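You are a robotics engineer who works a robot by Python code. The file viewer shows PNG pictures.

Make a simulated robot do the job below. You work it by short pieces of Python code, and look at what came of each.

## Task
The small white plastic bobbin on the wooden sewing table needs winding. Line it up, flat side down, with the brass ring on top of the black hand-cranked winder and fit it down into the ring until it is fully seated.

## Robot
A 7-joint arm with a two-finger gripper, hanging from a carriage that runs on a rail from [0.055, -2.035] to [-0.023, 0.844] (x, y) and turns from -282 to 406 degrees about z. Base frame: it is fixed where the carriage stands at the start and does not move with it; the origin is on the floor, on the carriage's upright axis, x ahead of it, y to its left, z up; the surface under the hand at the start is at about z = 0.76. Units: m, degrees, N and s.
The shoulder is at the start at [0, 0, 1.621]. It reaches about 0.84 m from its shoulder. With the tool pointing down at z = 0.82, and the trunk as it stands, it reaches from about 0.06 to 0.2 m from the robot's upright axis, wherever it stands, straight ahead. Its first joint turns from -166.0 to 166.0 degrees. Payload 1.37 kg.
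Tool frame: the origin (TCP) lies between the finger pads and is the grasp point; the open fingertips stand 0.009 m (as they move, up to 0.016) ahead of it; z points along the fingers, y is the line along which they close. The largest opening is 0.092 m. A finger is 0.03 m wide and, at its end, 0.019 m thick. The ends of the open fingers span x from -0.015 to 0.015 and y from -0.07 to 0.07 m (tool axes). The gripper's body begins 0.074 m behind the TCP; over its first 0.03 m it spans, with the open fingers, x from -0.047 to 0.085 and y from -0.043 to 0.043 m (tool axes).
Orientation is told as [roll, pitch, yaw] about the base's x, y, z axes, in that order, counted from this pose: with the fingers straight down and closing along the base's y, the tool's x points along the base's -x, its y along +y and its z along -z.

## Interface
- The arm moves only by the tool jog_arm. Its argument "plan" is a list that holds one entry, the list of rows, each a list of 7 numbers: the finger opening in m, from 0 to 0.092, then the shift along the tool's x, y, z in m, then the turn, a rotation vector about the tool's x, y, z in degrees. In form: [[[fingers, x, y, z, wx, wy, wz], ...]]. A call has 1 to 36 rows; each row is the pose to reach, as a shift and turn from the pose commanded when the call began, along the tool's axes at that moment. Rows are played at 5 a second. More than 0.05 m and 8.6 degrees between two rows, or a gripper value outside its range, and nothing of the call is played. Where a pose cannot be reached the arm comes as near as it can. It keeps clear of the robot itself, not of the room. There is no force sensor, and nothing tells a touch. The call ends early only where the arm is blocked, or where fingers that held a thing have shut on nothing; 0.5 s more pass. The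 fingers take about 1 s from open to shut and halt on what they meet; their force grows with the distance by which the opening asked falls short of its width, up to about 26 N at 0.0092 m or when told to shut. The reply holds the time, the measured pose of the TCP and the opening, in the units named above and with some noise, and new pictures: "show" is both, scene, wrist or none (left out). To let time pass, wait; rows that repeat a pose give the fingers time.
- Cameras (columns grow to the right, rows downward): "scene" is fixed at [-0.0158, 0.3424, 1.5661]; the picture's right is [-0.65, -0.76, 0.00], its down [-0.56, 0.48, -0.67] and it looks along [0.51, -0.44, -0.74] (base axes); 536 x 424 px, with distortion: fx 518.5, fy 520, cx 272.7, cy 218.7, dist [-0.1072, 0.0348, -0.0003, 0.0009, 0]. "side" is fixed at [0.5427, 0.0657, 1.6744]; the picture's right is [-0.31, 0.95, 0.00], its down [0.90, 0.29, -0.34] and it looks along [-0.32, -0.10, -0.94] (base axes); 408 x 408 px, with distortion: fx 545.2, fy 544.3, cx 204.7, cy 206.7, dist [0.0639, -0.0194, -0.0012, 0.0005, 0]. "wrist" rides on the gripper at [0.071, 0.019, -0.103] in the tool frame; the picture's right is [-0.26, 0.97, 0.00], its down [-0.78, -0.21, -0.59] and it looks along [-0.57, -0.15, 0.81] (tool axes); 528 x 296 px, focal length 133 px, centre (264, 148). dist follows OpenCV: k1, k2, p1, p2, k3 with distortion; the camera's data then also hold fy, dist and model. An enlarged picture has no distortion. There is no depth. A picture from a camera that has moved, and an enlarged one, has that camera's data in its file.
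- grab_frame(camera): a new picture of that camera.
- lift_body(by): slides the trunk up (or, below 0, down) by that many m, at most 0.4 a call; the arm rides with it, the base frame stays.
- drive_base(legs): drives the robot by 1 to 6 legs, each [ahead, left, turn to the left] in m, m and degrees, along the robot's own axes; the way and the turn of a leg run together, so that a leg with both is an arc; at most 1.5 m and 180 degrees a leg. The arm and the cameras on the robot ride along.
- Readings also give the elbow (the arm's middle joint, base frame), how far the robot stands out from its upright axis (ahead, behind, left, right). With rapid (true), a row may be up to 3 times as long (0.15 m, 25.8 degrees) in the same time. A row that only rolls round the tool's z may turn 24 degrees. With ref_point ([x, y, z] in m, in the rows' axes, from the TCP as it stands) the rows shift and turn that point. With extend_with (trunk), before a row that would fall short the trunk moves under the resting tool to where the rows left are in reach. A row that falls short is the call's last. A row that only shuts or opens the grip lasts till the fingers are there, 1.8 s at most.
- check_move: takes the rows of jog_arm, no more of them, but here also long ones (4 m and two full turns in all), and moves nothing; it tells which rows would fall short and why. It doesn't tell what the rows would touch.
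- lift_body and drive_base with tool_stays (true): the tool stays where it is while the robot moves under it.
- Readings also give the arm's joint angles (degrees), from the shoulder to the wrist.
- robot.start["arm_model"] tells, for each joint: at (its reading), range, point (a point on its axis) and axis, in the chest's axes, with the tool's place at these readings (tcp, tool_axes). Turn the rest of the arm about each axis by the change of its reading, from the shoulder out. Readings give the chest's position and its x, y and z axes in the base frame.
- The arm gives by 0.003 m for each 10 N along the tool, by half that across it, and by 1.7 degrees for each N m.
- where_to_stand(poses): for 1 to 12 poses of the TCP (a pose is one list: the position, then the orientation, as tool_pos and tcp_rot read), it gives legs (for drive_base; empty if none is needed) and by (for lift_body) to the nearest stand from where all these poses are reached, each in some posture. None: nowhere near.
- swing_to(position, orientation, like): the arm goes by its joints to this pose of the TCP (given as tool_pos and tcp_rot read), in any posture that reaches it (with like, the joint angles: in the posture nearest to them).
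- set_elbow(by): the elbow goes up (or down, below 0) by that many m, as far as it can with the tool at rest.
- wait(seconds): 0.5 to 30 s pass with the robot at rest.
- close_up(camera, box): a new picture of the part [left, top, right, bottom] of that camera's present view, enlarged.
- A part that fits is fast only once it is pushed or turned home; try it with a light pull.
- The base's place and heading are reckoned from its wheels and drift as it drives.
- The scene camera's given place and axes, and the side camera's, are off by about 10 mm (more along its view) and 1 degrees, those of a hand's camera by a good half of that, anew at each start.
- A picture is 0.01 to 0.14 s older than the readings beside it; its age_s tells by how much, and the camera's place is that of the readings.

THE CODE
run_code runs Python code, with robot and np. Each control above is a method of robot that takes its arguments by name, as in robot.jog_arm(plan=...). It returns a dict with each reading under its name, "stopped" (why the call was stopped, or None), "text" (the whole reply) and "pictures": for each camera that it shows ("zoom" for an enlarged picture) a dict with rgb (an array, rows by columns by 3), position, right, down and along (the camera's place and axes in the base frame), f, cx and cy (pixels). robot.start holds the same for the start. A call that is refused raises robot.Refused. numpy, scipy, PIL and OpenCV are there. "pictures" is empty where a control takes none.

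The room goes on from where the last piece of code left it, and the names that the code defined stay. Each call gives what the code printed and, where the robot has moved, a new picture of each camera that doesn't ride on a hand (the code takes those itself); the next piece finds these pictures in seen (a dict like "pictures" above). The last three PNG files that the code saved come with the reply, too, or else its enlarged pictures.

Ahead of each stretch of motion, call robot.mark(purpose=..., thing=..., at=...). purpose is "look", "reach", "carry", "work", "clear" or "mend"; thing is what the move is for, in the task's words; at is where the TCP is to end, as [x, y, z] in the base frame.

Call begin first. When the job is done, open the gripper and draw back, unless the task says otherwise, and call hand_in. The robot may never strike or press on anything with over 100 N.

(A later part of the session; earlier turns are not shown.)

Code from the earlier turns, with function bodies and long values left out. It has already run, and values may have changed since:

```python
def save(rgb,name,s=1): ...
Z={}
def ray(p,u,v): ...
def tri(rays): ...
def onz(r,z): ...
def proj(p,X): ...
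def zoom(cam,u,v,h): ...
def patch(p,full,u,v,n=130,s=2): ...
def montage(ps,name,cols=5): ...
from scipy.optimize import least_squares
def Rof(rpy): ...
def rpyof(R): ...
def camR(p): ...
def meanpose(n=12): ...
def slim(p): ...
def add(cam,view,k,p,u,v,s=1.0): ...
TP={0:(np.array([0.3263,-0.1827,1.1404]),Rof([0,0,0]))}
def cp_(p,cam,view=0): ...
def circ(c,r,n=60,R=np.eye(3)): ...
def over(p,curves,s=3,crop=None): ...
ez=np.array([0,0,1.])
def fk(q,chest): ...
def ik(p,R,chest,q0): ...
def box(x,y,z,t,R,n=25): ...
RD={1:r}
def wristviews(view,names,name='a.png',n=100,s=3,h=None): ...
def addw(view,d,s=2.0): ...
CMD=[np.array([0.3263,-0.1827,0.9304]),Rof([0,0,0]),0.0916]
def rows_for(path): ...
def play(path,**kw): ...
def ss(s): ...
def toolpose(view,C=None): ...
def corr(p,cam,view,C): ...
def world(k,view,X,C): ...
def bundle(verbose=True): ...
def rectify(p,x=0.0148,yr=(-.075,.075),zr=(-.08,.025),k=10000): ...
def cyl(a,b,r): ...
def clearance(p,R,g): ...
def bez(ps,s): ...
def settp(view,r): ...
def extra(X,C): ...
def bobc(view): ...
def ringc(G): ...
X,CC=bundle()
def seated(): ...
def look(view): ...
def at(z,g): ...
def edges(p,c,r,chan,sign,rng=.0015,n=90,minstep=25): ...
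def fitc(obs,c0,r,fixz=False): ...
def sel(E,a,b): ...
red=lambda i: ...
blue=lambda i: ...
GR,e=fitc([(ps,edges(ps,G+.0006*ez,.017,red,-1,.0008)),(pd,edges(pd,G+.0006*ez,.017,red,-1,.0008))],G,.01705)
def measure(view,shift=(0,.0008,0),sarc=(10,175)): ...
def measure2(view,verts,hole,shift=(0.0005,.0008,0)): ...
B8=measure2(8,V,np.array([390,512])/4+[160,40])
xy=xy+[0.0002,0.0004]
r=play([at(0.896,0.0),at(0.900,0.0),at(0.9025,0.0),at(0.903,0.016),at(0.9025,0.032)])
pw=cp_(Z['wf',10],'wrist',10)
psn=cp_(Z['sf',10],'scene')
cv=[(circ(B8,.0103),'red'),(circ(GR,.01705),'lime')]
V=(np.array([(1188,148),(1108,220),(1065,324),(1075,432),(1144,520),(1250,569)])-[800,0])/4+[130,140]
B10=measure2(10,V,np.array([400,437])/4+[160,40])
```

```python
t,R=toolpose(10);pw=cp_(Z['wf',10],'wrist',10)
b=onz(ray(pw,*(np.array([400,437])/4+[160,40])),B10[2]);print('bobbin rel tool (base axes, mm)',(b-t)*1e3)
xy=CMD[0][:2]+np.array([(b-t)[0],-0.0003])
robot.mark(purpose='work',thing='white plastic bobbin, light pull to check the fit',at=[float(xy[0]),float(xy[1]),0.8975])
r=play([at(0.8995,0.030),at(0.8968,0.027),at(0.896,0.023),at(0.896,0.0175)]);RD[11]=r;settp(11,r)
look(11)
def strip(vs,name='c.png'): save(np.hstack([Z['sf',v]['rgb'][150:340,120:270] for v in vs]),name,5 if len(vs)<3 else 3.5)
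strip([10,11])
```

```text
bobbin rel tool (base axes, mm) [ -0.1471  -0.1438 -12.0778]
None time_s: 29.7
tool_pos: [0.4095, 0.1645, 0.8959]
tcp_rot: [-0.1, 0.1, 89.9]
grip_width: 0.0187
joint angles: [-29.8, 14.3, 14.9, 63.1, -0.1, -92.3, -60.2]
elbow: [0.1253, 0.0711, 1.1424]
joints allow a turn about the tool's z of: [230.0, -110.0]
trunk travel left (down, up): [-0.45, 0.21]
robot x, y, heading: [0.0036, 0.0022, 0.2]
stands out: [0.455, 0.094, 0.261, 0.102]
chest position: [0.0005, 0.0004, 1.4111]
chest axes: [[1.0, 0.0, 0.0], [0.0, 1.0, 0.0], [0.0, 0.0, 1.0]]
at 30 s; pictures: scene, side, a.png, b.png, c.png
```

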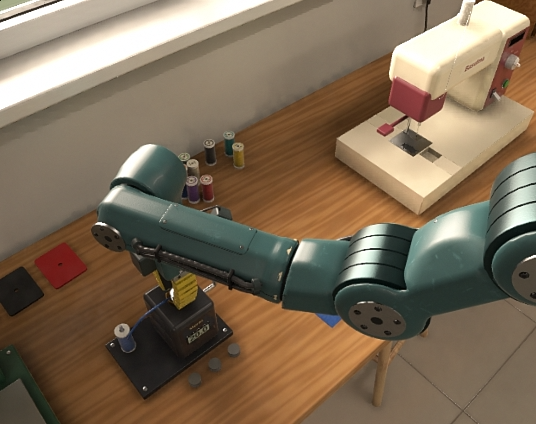

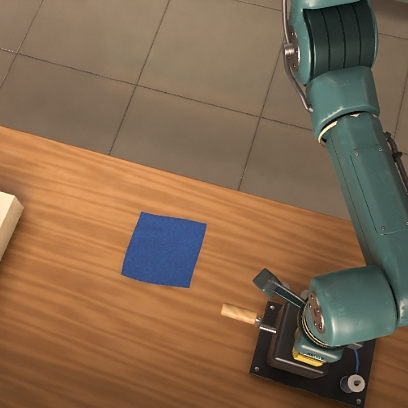

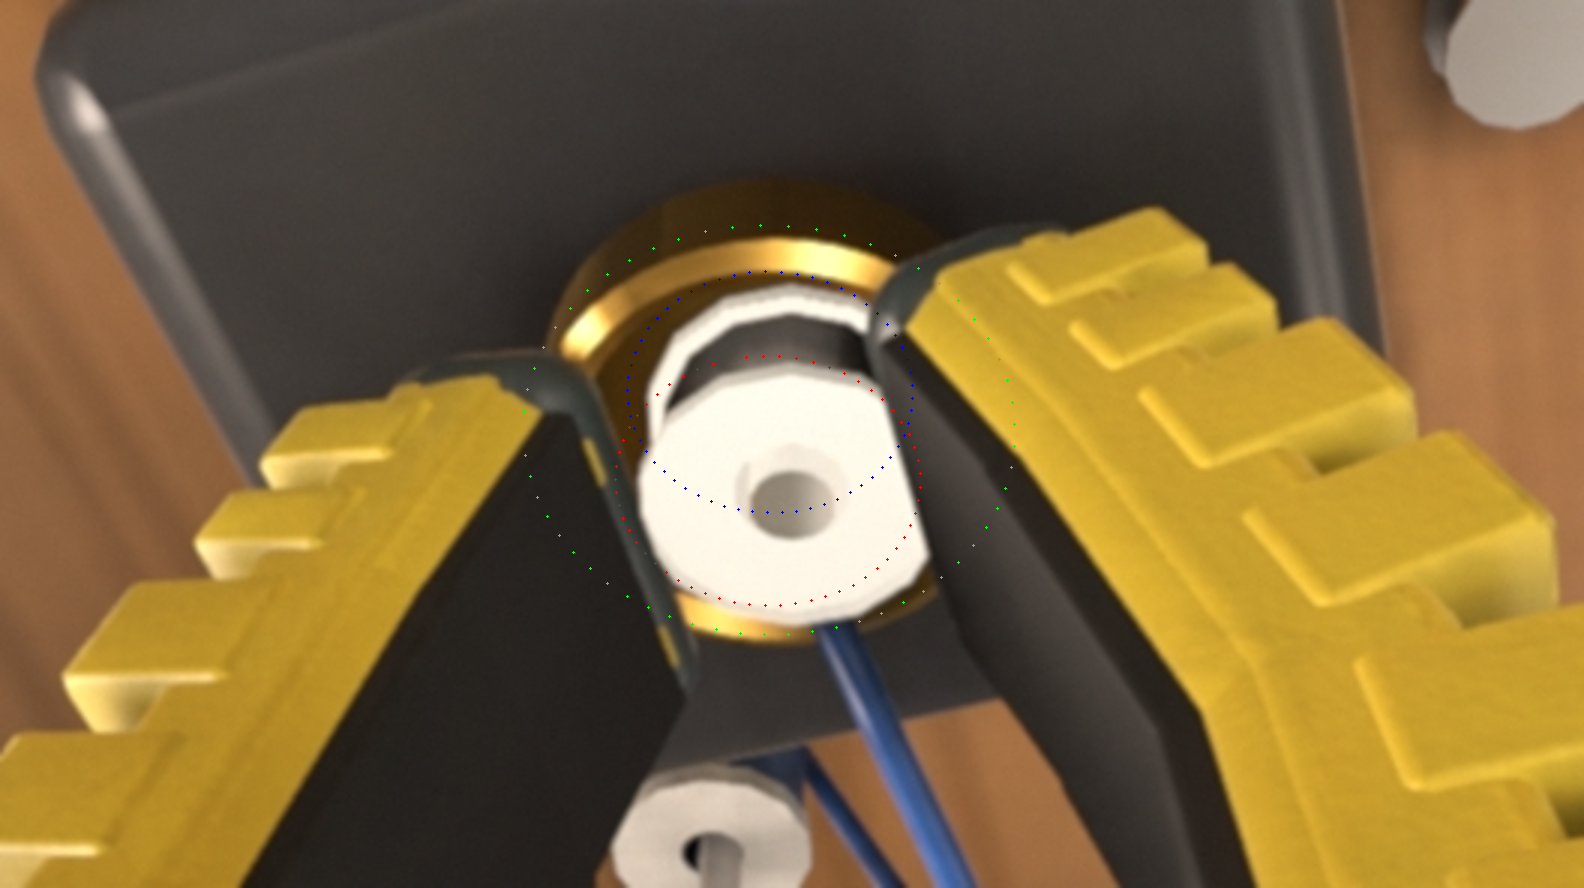

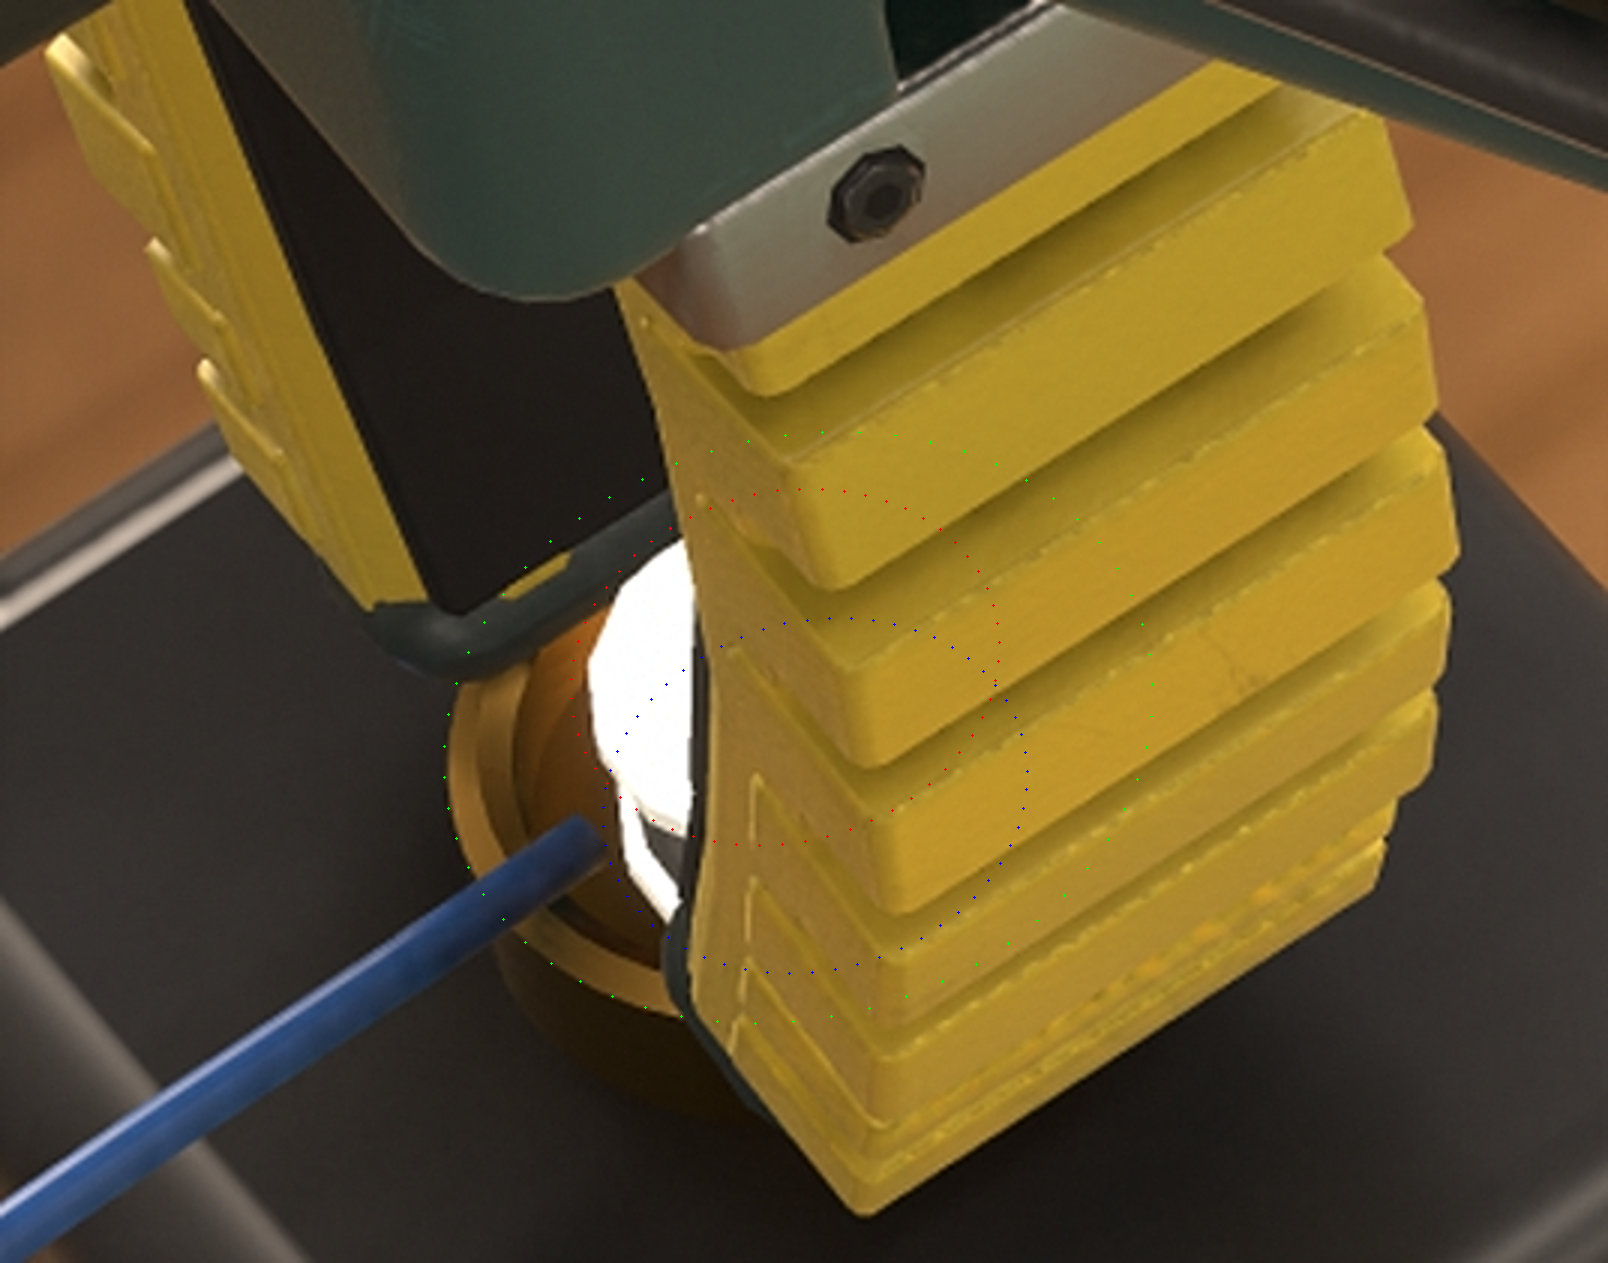

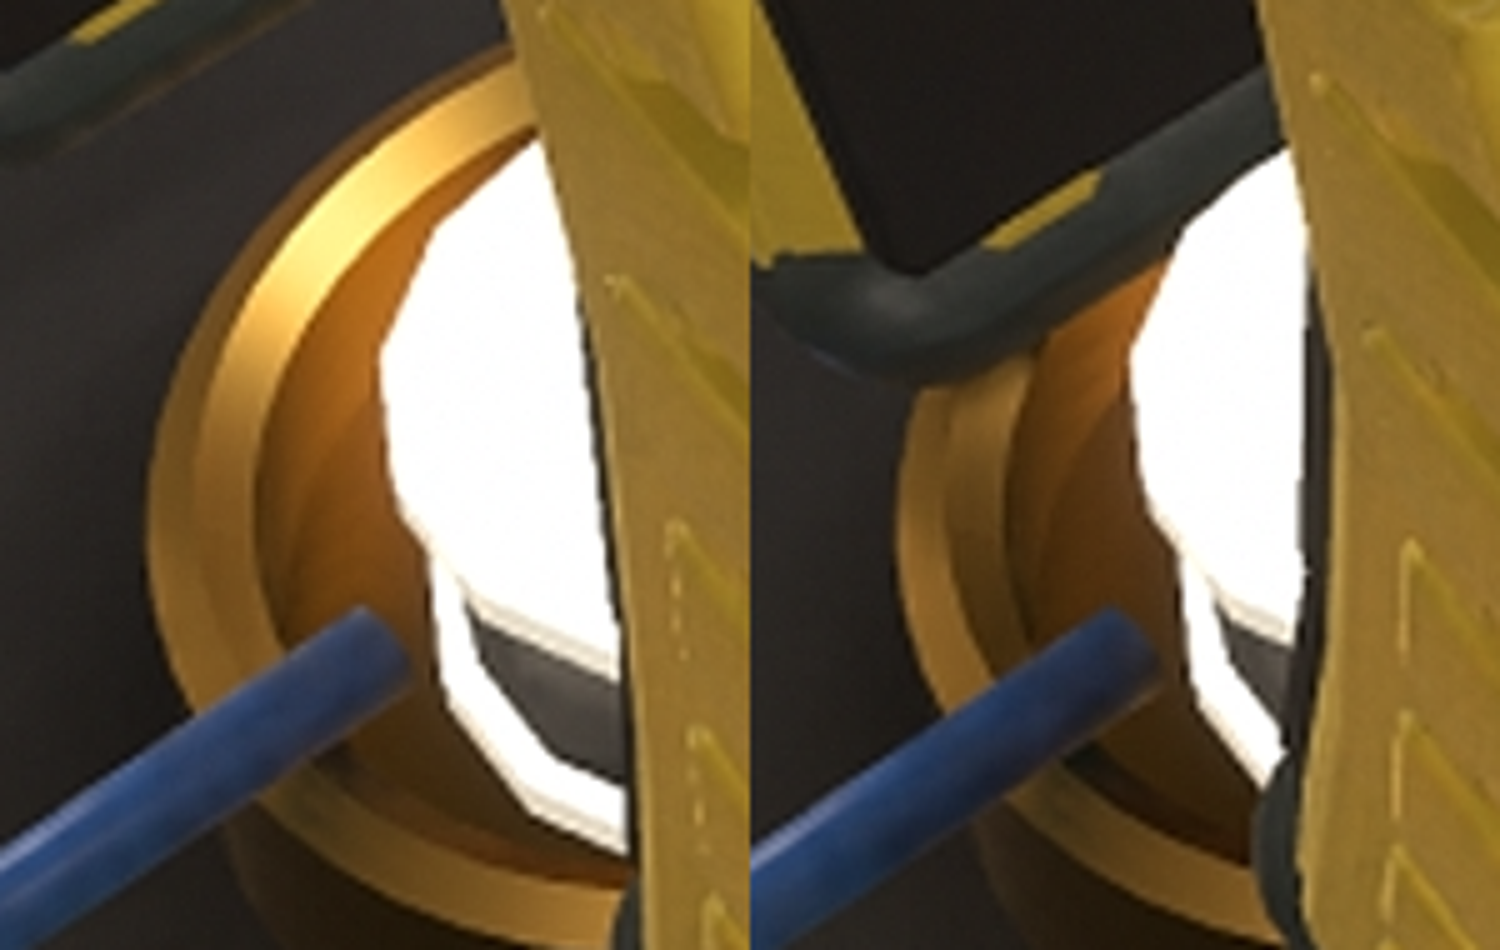

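```python
r=play([at(0.8955,0.014),at(0.8955,0.014),at(0.8963,0.014),at(0.8972,0.014)]);RD[12]=r;settp(12,r)
look(12);strip([10,11,12])
```

```text
None time_s: 31.2
tool_pos: [0.4107, 0.1647, 0.8972]
tcp_rot: [-0.1, 0.1, 89.9]
grip_width: 0.0157
joint angles: [-29.8, 14.2, 15.1, 63.3, -0.1, -92.5, -60.2]
elbow: [0.1253, 0.0711, 1.1424]
joints allow a turn about the tool's z of: [230.0, -110.0]
trunk travel left (down, up): [-0.45, 0.21]
robot x, y, heading: [0.0036, 0.0022, 0.2]
stands out: [0.455, 0.094, 0.261, 0.102]
chest position: [0.0005, 0.0004, 1.4111]
chest axes: [[1.0, 0.0, 0.0], [0.0, 1.0, 0.0], [0.0, 0.0, 1.0]]
at 31 s; pictures: scene, side, a.png, b.png, c.png
```

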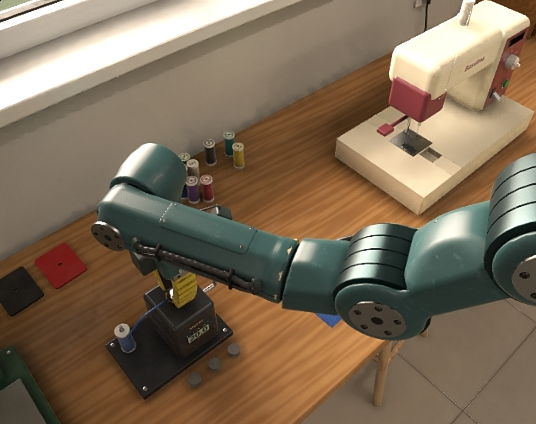

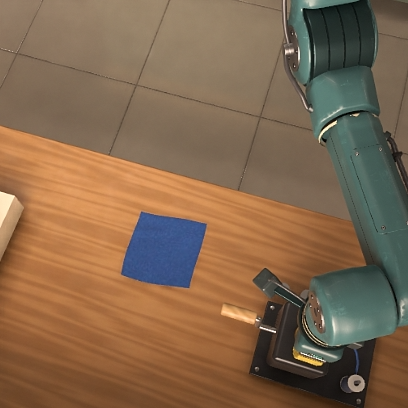

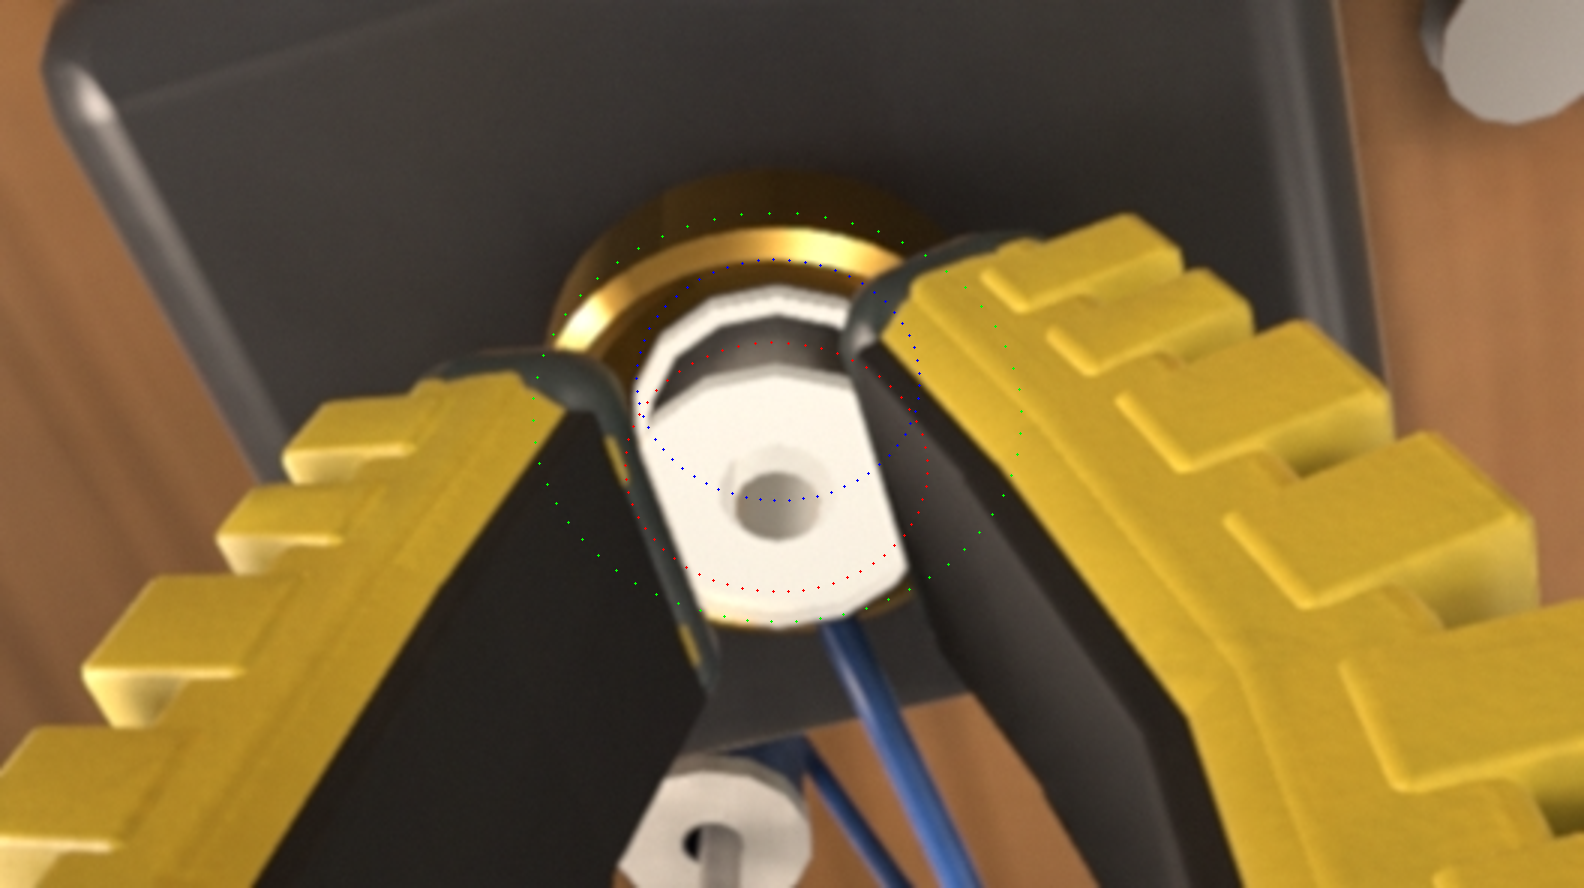

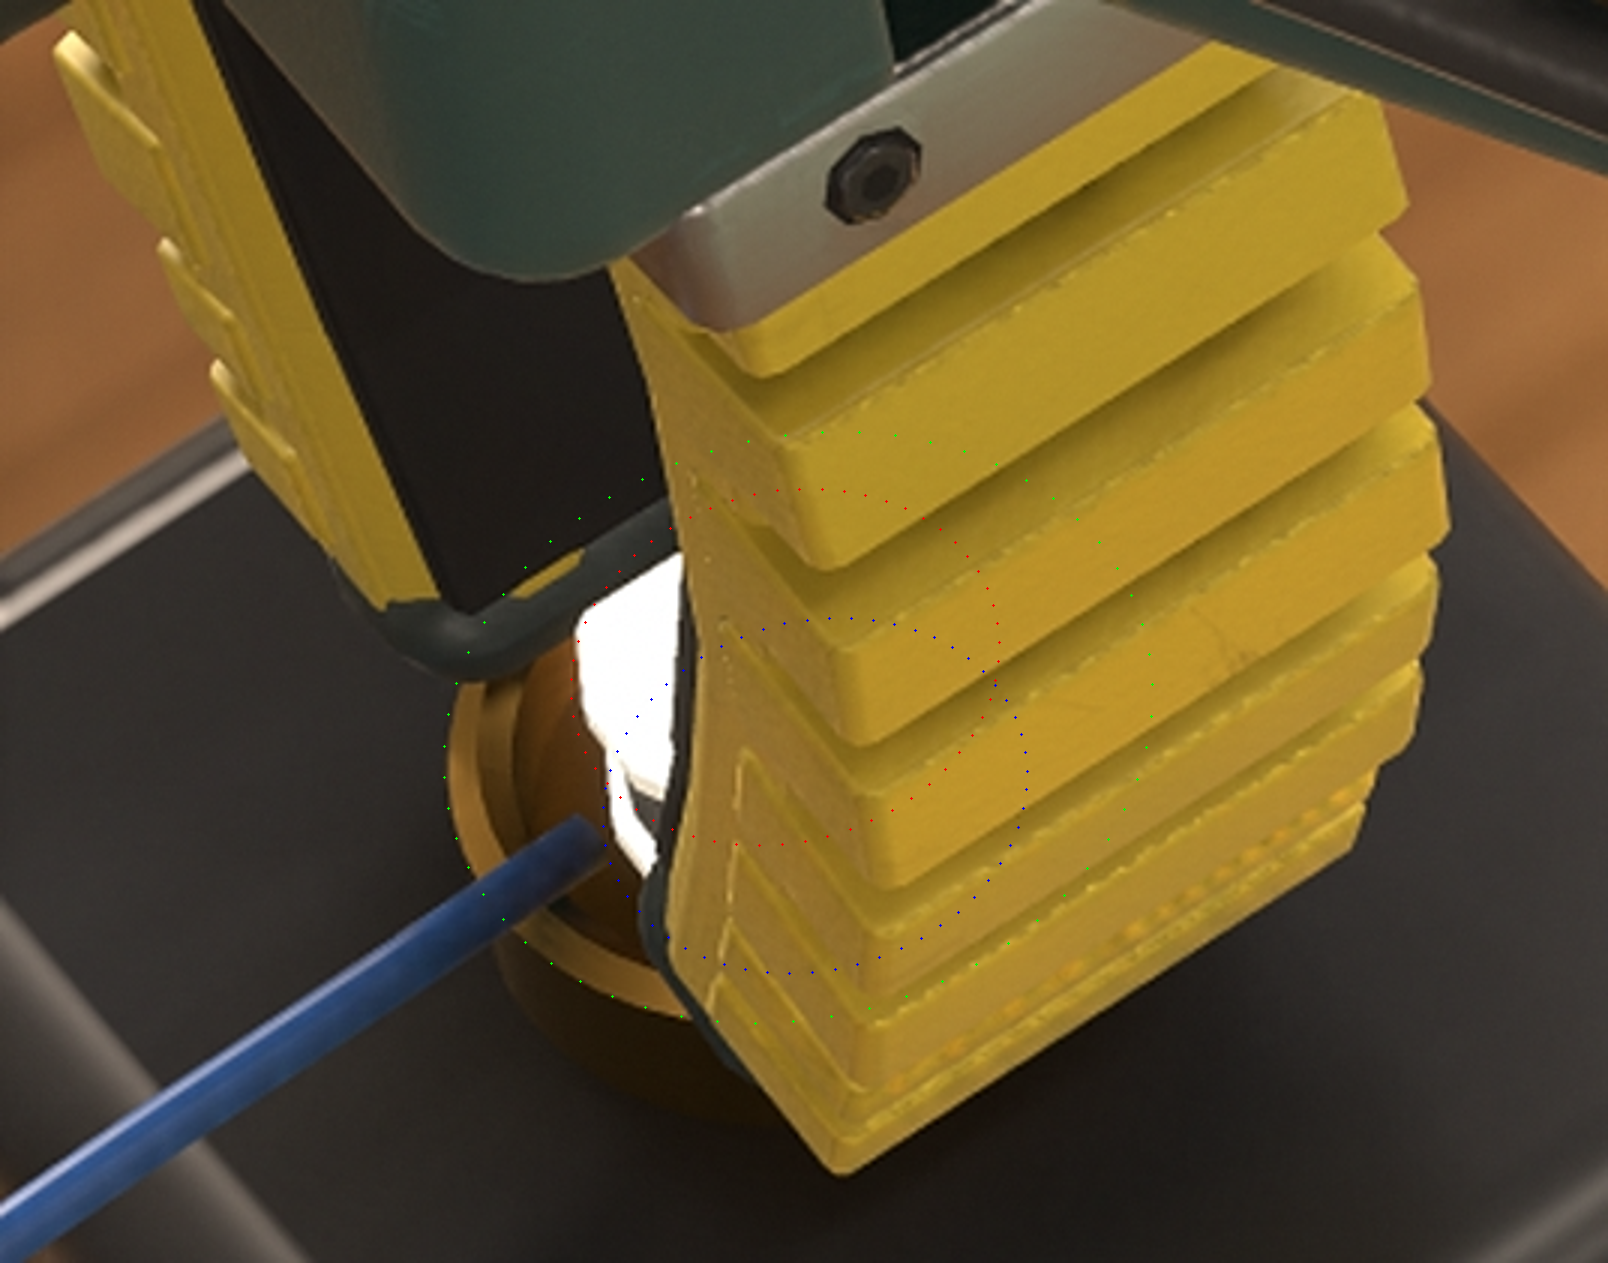

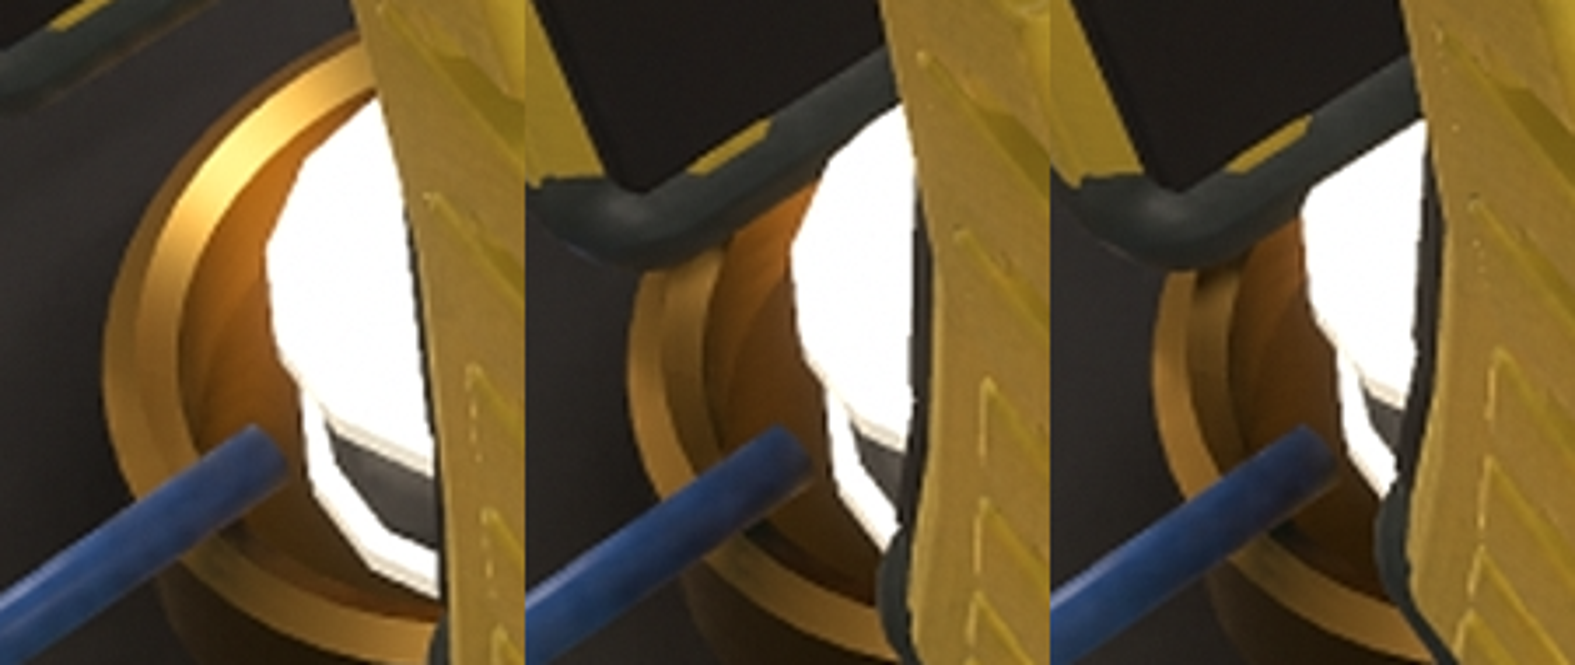

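```python
def wfix(view,shift):
    pw=cp_(Z['wf',view],'wrist',view)
    E=edges(pw,GR+shift,.017,red,-1,.0011);E=sel(E,235,325) if view in(7,9,12) else np.vstack([sel(E,230,330),sel(E,40,130)])
    gw,e=fitc([(pw,E)],GR+shift,.01705,True);pw['position']=pw['position']-np.r_[gw[:2]-GR[:2],0];print(view,'shift',(gw-GR)*1e3,e,len(E));return pw
pw9=wfix(9,np.array([-0.0005,0.002,0]));ps9=cp_(Z['sf',9],'scene')
def f(x):
    c=x[:3];vs=c+.0104*np.stack([np.cos(x[3]+np.arange(14)*2*np.pi/14),np.sin(x[3]+np.arange(14)*2*np.pi/14),np.zeros(14)],1);r=[]
    for p,uvs in((pw9,[(786,246)]),(ps9,[(916,936),(985,869),(822,965)])):
        q=proj(p,vs)
        for uv in uvs:
            d=q-np.array(uv)/3;r+=list(d[np.linalg.norm(d,axis=1).argmin()])
    return r
best=min((least_squares(f,np.r_[GR-.005*ez,a],x_scale=[1e-3]*3+[.1]) for a in np.arange(0,.45,.05)),key=lambda s:s.cost)
print('bottom during press',(best.x[:3]-GR)*1e3,np.array(best.fun).round(1))
def toolfrom(view,s,d1,d2):
    R=TP[view][1];rs=[]
    for cam,key,uv,m in(('scene','sg',((s[0]-816)/2,s[1]/2),[-1,1,1]),('side','dg',np.array(d1)/2,[1,-1,1]),('side','dg',np.array(d2)/2,[-1,-1,1])):
        o,d=ray(cp_(Z[key,view],cam),*uv);rs.append((o-R@(X['Ts4']*m),d))
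    return tri(rs)[0]
print(7,toolfrom(7,(1386,323),(392,631),(572,690)),8,toolfrom(8,(1389,309),(392,620),(573,680)),9,toolfrom(9,(1364,302),(408,644),(588,704)))
# wider look at the winder
save(np.hstack([zoom('scene',185,315,110)['rgb']]),'a.png',2)
save(robot.grab_frame(camera='wrist')['pictures']['wrist']['rgb'],'b.png',2)
```

```text
9 shift [-0.4152  2.017   0.    ] 0.06655877712594821 23
bottom during press [ 0.1941  0.3924 -5.3553] [ 0.1 -0.1 -0.3 -1.1 -0.2  0.6  0.5  0.4]
7 [0.4099 0.165  0.8946] 8 [0.4092 0.1644 0.897 ] 9 [0.4113 0.166  0.898 ]
at 31 s; pictures: a.png, b.png
```

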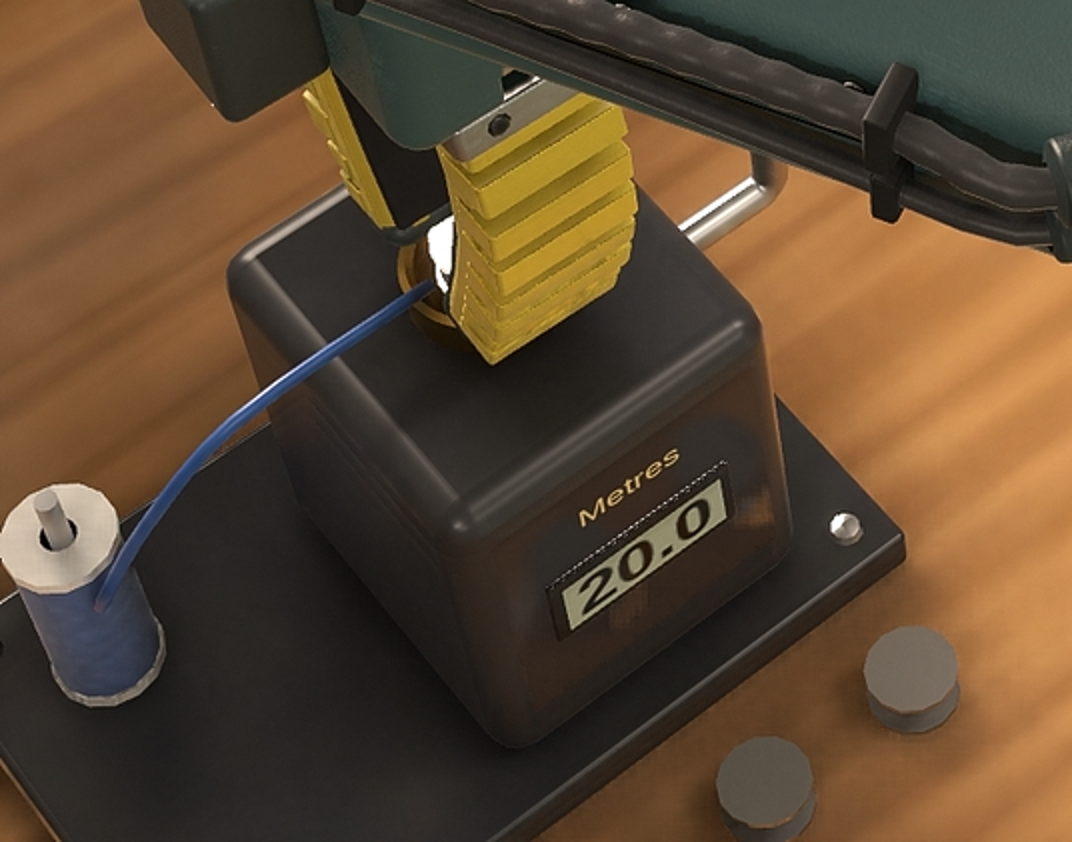

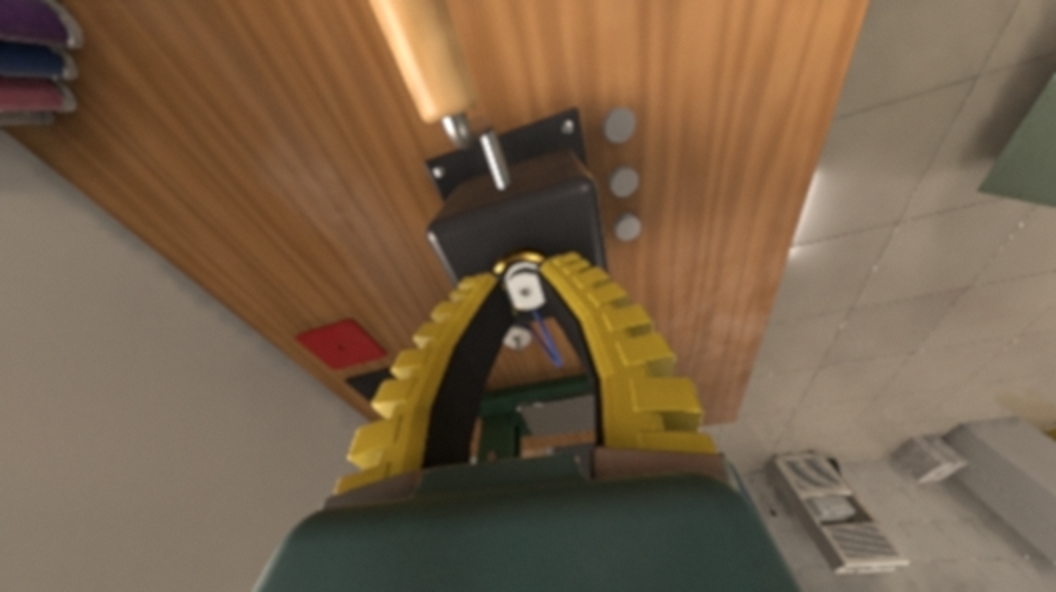

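```python
xy=xy+[0.0002,0.0002]
robot.mark(purpose='work',thing='white plastic bobbin, lifted clear to be pressed home again',at=[float(xy[0]),float(xy[1]),0.919])
r=play([at(0.8972,0.0105),at(0.900,0.0105),at(0.907,0.0105),at(0.915,0.0105),at(0.919,0.0105)]);RD[13]=r;settp(13,r)
look(13)
def disp(view):
    Z['dp',view]=zoom('scene',185,312,90);save(Z['dp',view]['rgb'],'b.png',2)
disp(13)
```

```text
None time_s: 32.8
tool_pos: [0.411, 0.1651, 0.919]
tcp_rot: [-0.2, 0.1, 89.9]
grip_width: 0.0134
joint angles: [-29.8, 13.2, 17.2, 66.7, -0.1, -97.0, -60.1]
elbow: [0.1272, 0.0704, 1.1405]
joints allow a turn about the tool's z of: [230.0, -110.0]
trunk travel left (down, up): [-0.45, 0.21]
robot x, y, heading: [0.0036, 0.0022, 0.2]
stands out: [0.455, 0.094, 0.263, 0.102]
chest position: [0.0008, 0.0002, 1.4083]
chest axes: [[1.0, 0.0, 0.0], [0.0, 1.0, 0.0], [0.0, 0.0, 1.0]]
at 33 s; pictures: scene, side, a.png, c.png, b.png
```

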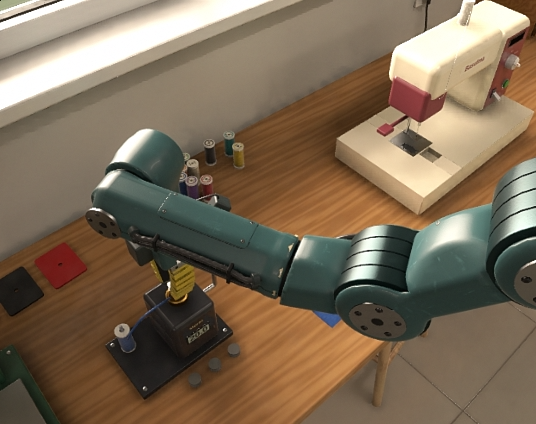

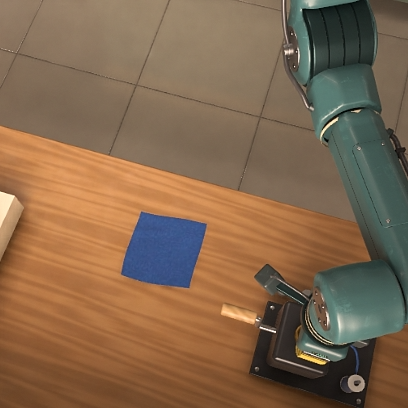

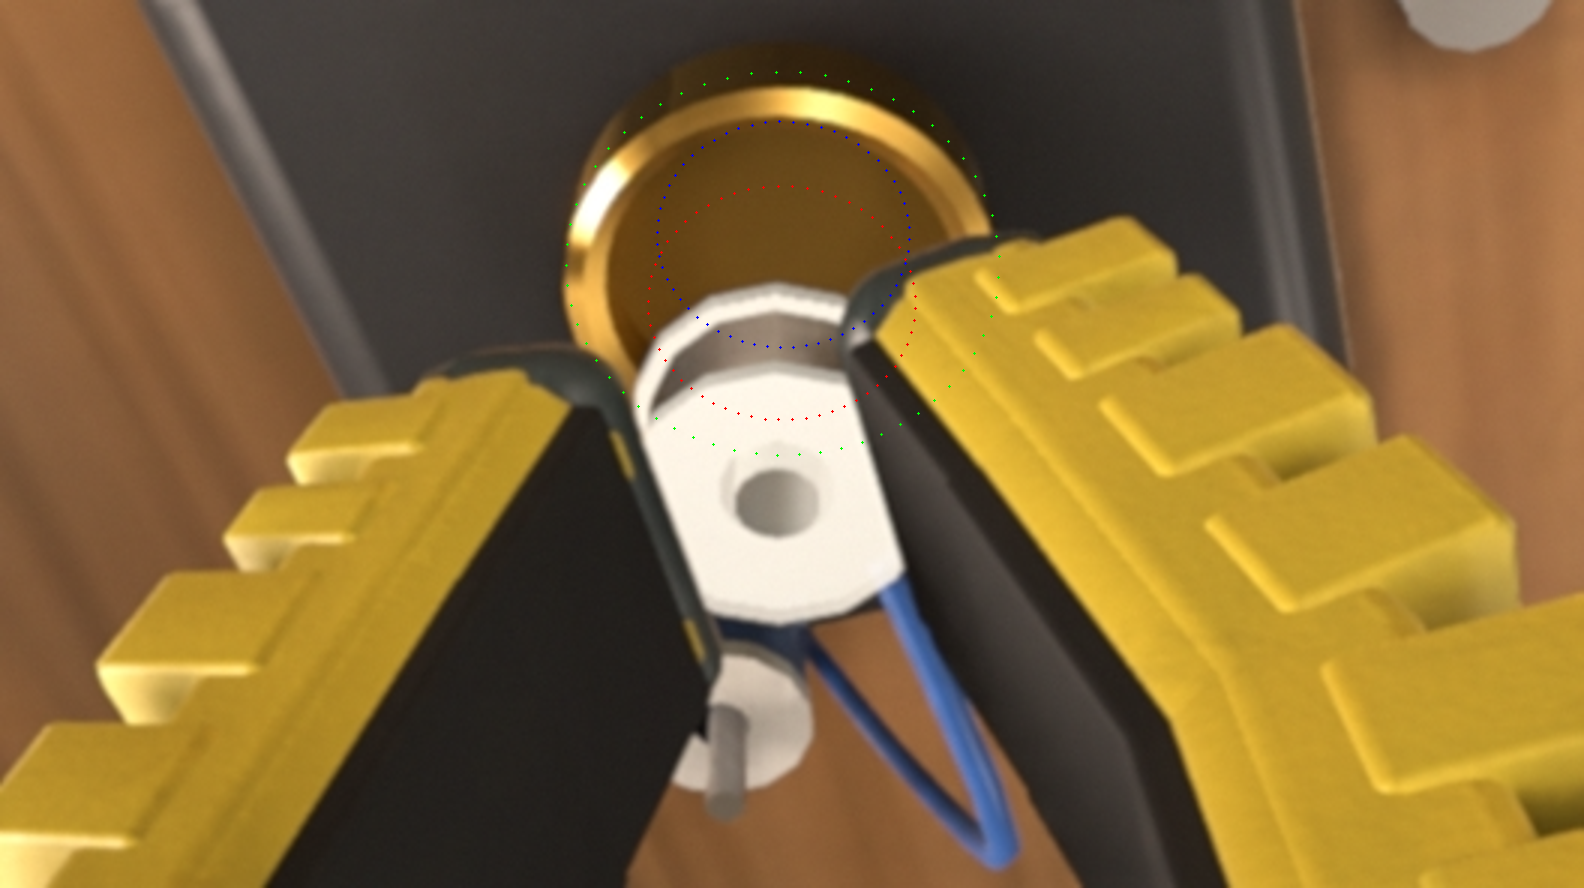

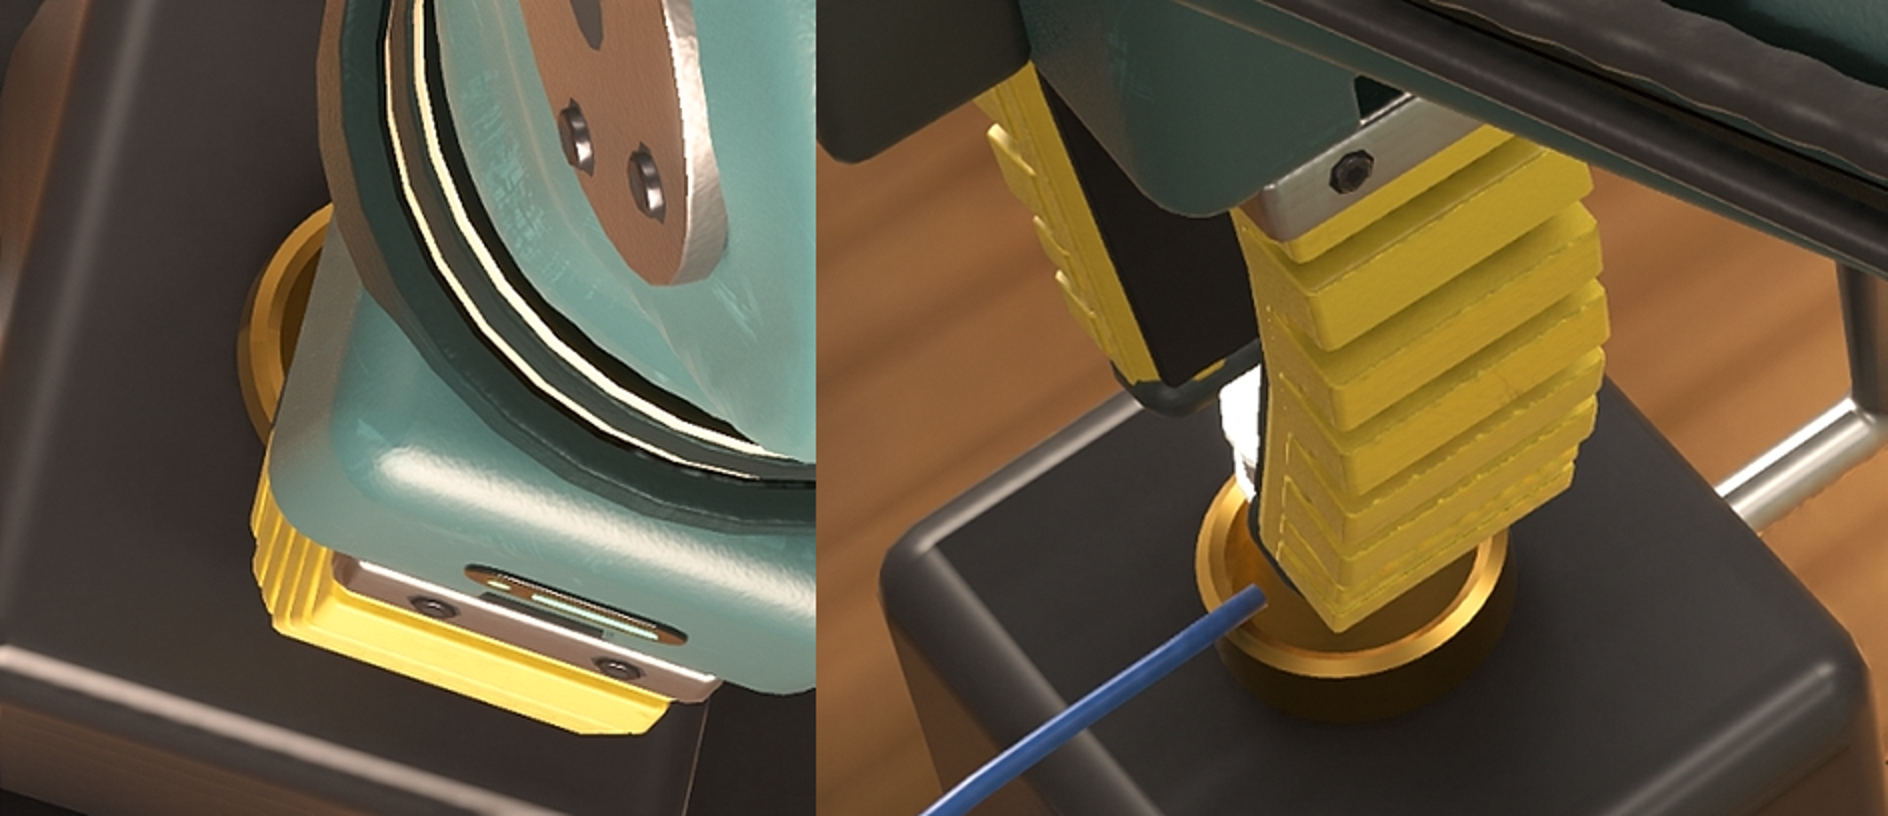

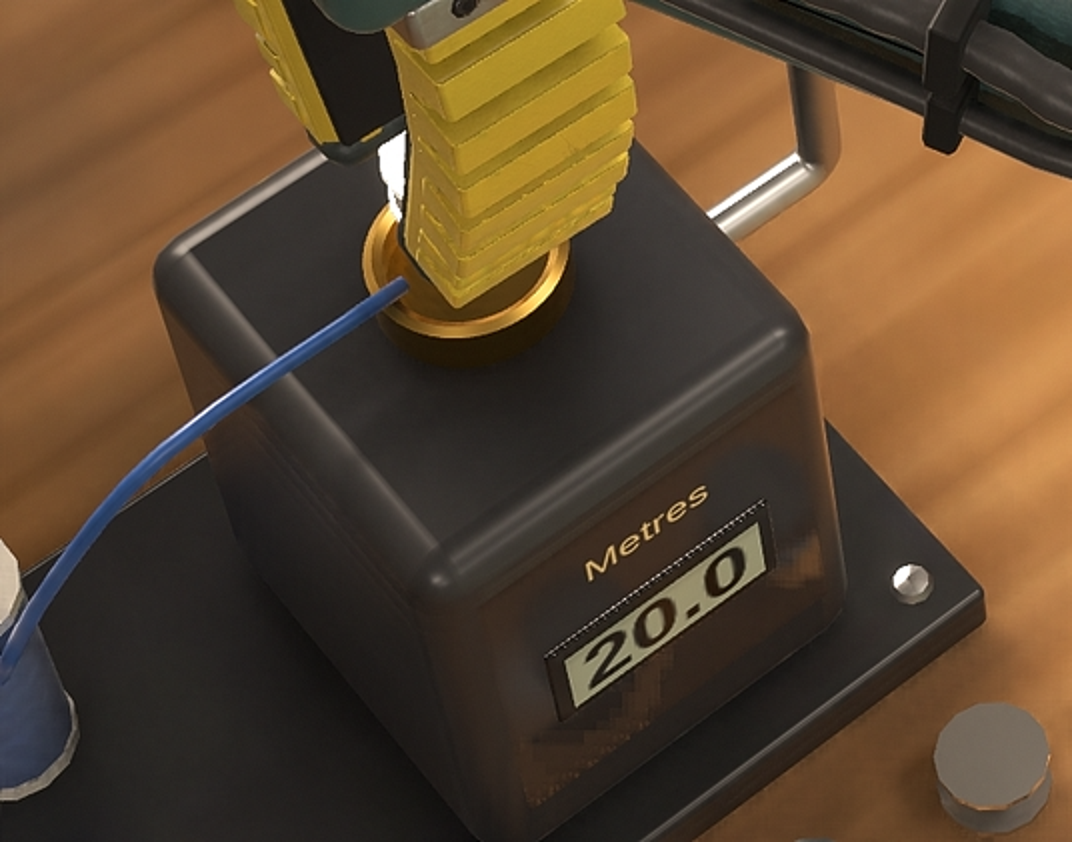

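```python
t13=toolfrom(13,(1355,175),(433,611),(618,672));print(t13,t13-CMD[0])
o,d=ray(cp_(Z['wf',13],'wrist','tool'),777/3,502.5/3);BT=o+d*(0.0065-o[2])/d[2];print('BT',BT)
err=t13+TP[13][1]@BT-GR;print('bobbin - ring',err*1e3)
xy=xy-np.clip(err[:2],-0.0006,0.0006)*0.7
robot.mark(purpose='work',thing='white plastic bobbin, pressed home in the brass ring',at=[float(xy[0]),float(xy[1]),0.8955])
r=play([at(z,0.0105) for z in(0.915,0.909,0.9035,0.8995,0.897,0.8952,0.894,0.8933)]);RD[14]=r
TP[14]=(np.array(r['tool_pos']),Rof(r['tcp_rot']))
look(14);strip([8,10,14],'b.png')
```

```text
[0.4102 0.1646 0.9178] [-0.0002 -0.0008 -0.0012]
BT [-0.0005 -0.0002  0.0065]
bobbin - ring [-0.0797  0.4723 28.2694]
None time_s: 34.7
tool_pos: [0.4104, 0.1657, 0.8962]
tcp_rot: [-0.1, 0.1, 89.9]
grip_width: 0.0143
joint angles: [-29.9, 14.3, 15.0, 63.6, -0.1, -92.8, -60.1]
elbow: [0.1273, 0.0715, 1.1406]
joints allow a turn about the tool's z of: [230.0, -110.0]
trunk travel left (down, up): [-0.45, 0.21]
robot x, y, heading: [0.0036, 0.0022, 0.2]
stands out: [0.455, 0.094, 0.262, 0.102]
chest position: [0.0008, 0.0002, 1.4083]
chest axes: [[1.0, 0.0, 0.0], [0.0, 1.0, 0.0], [0.0, 0.0, 1.0]]
at 35 s; pictures: scene, side, a.png, c.png, b.png
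```

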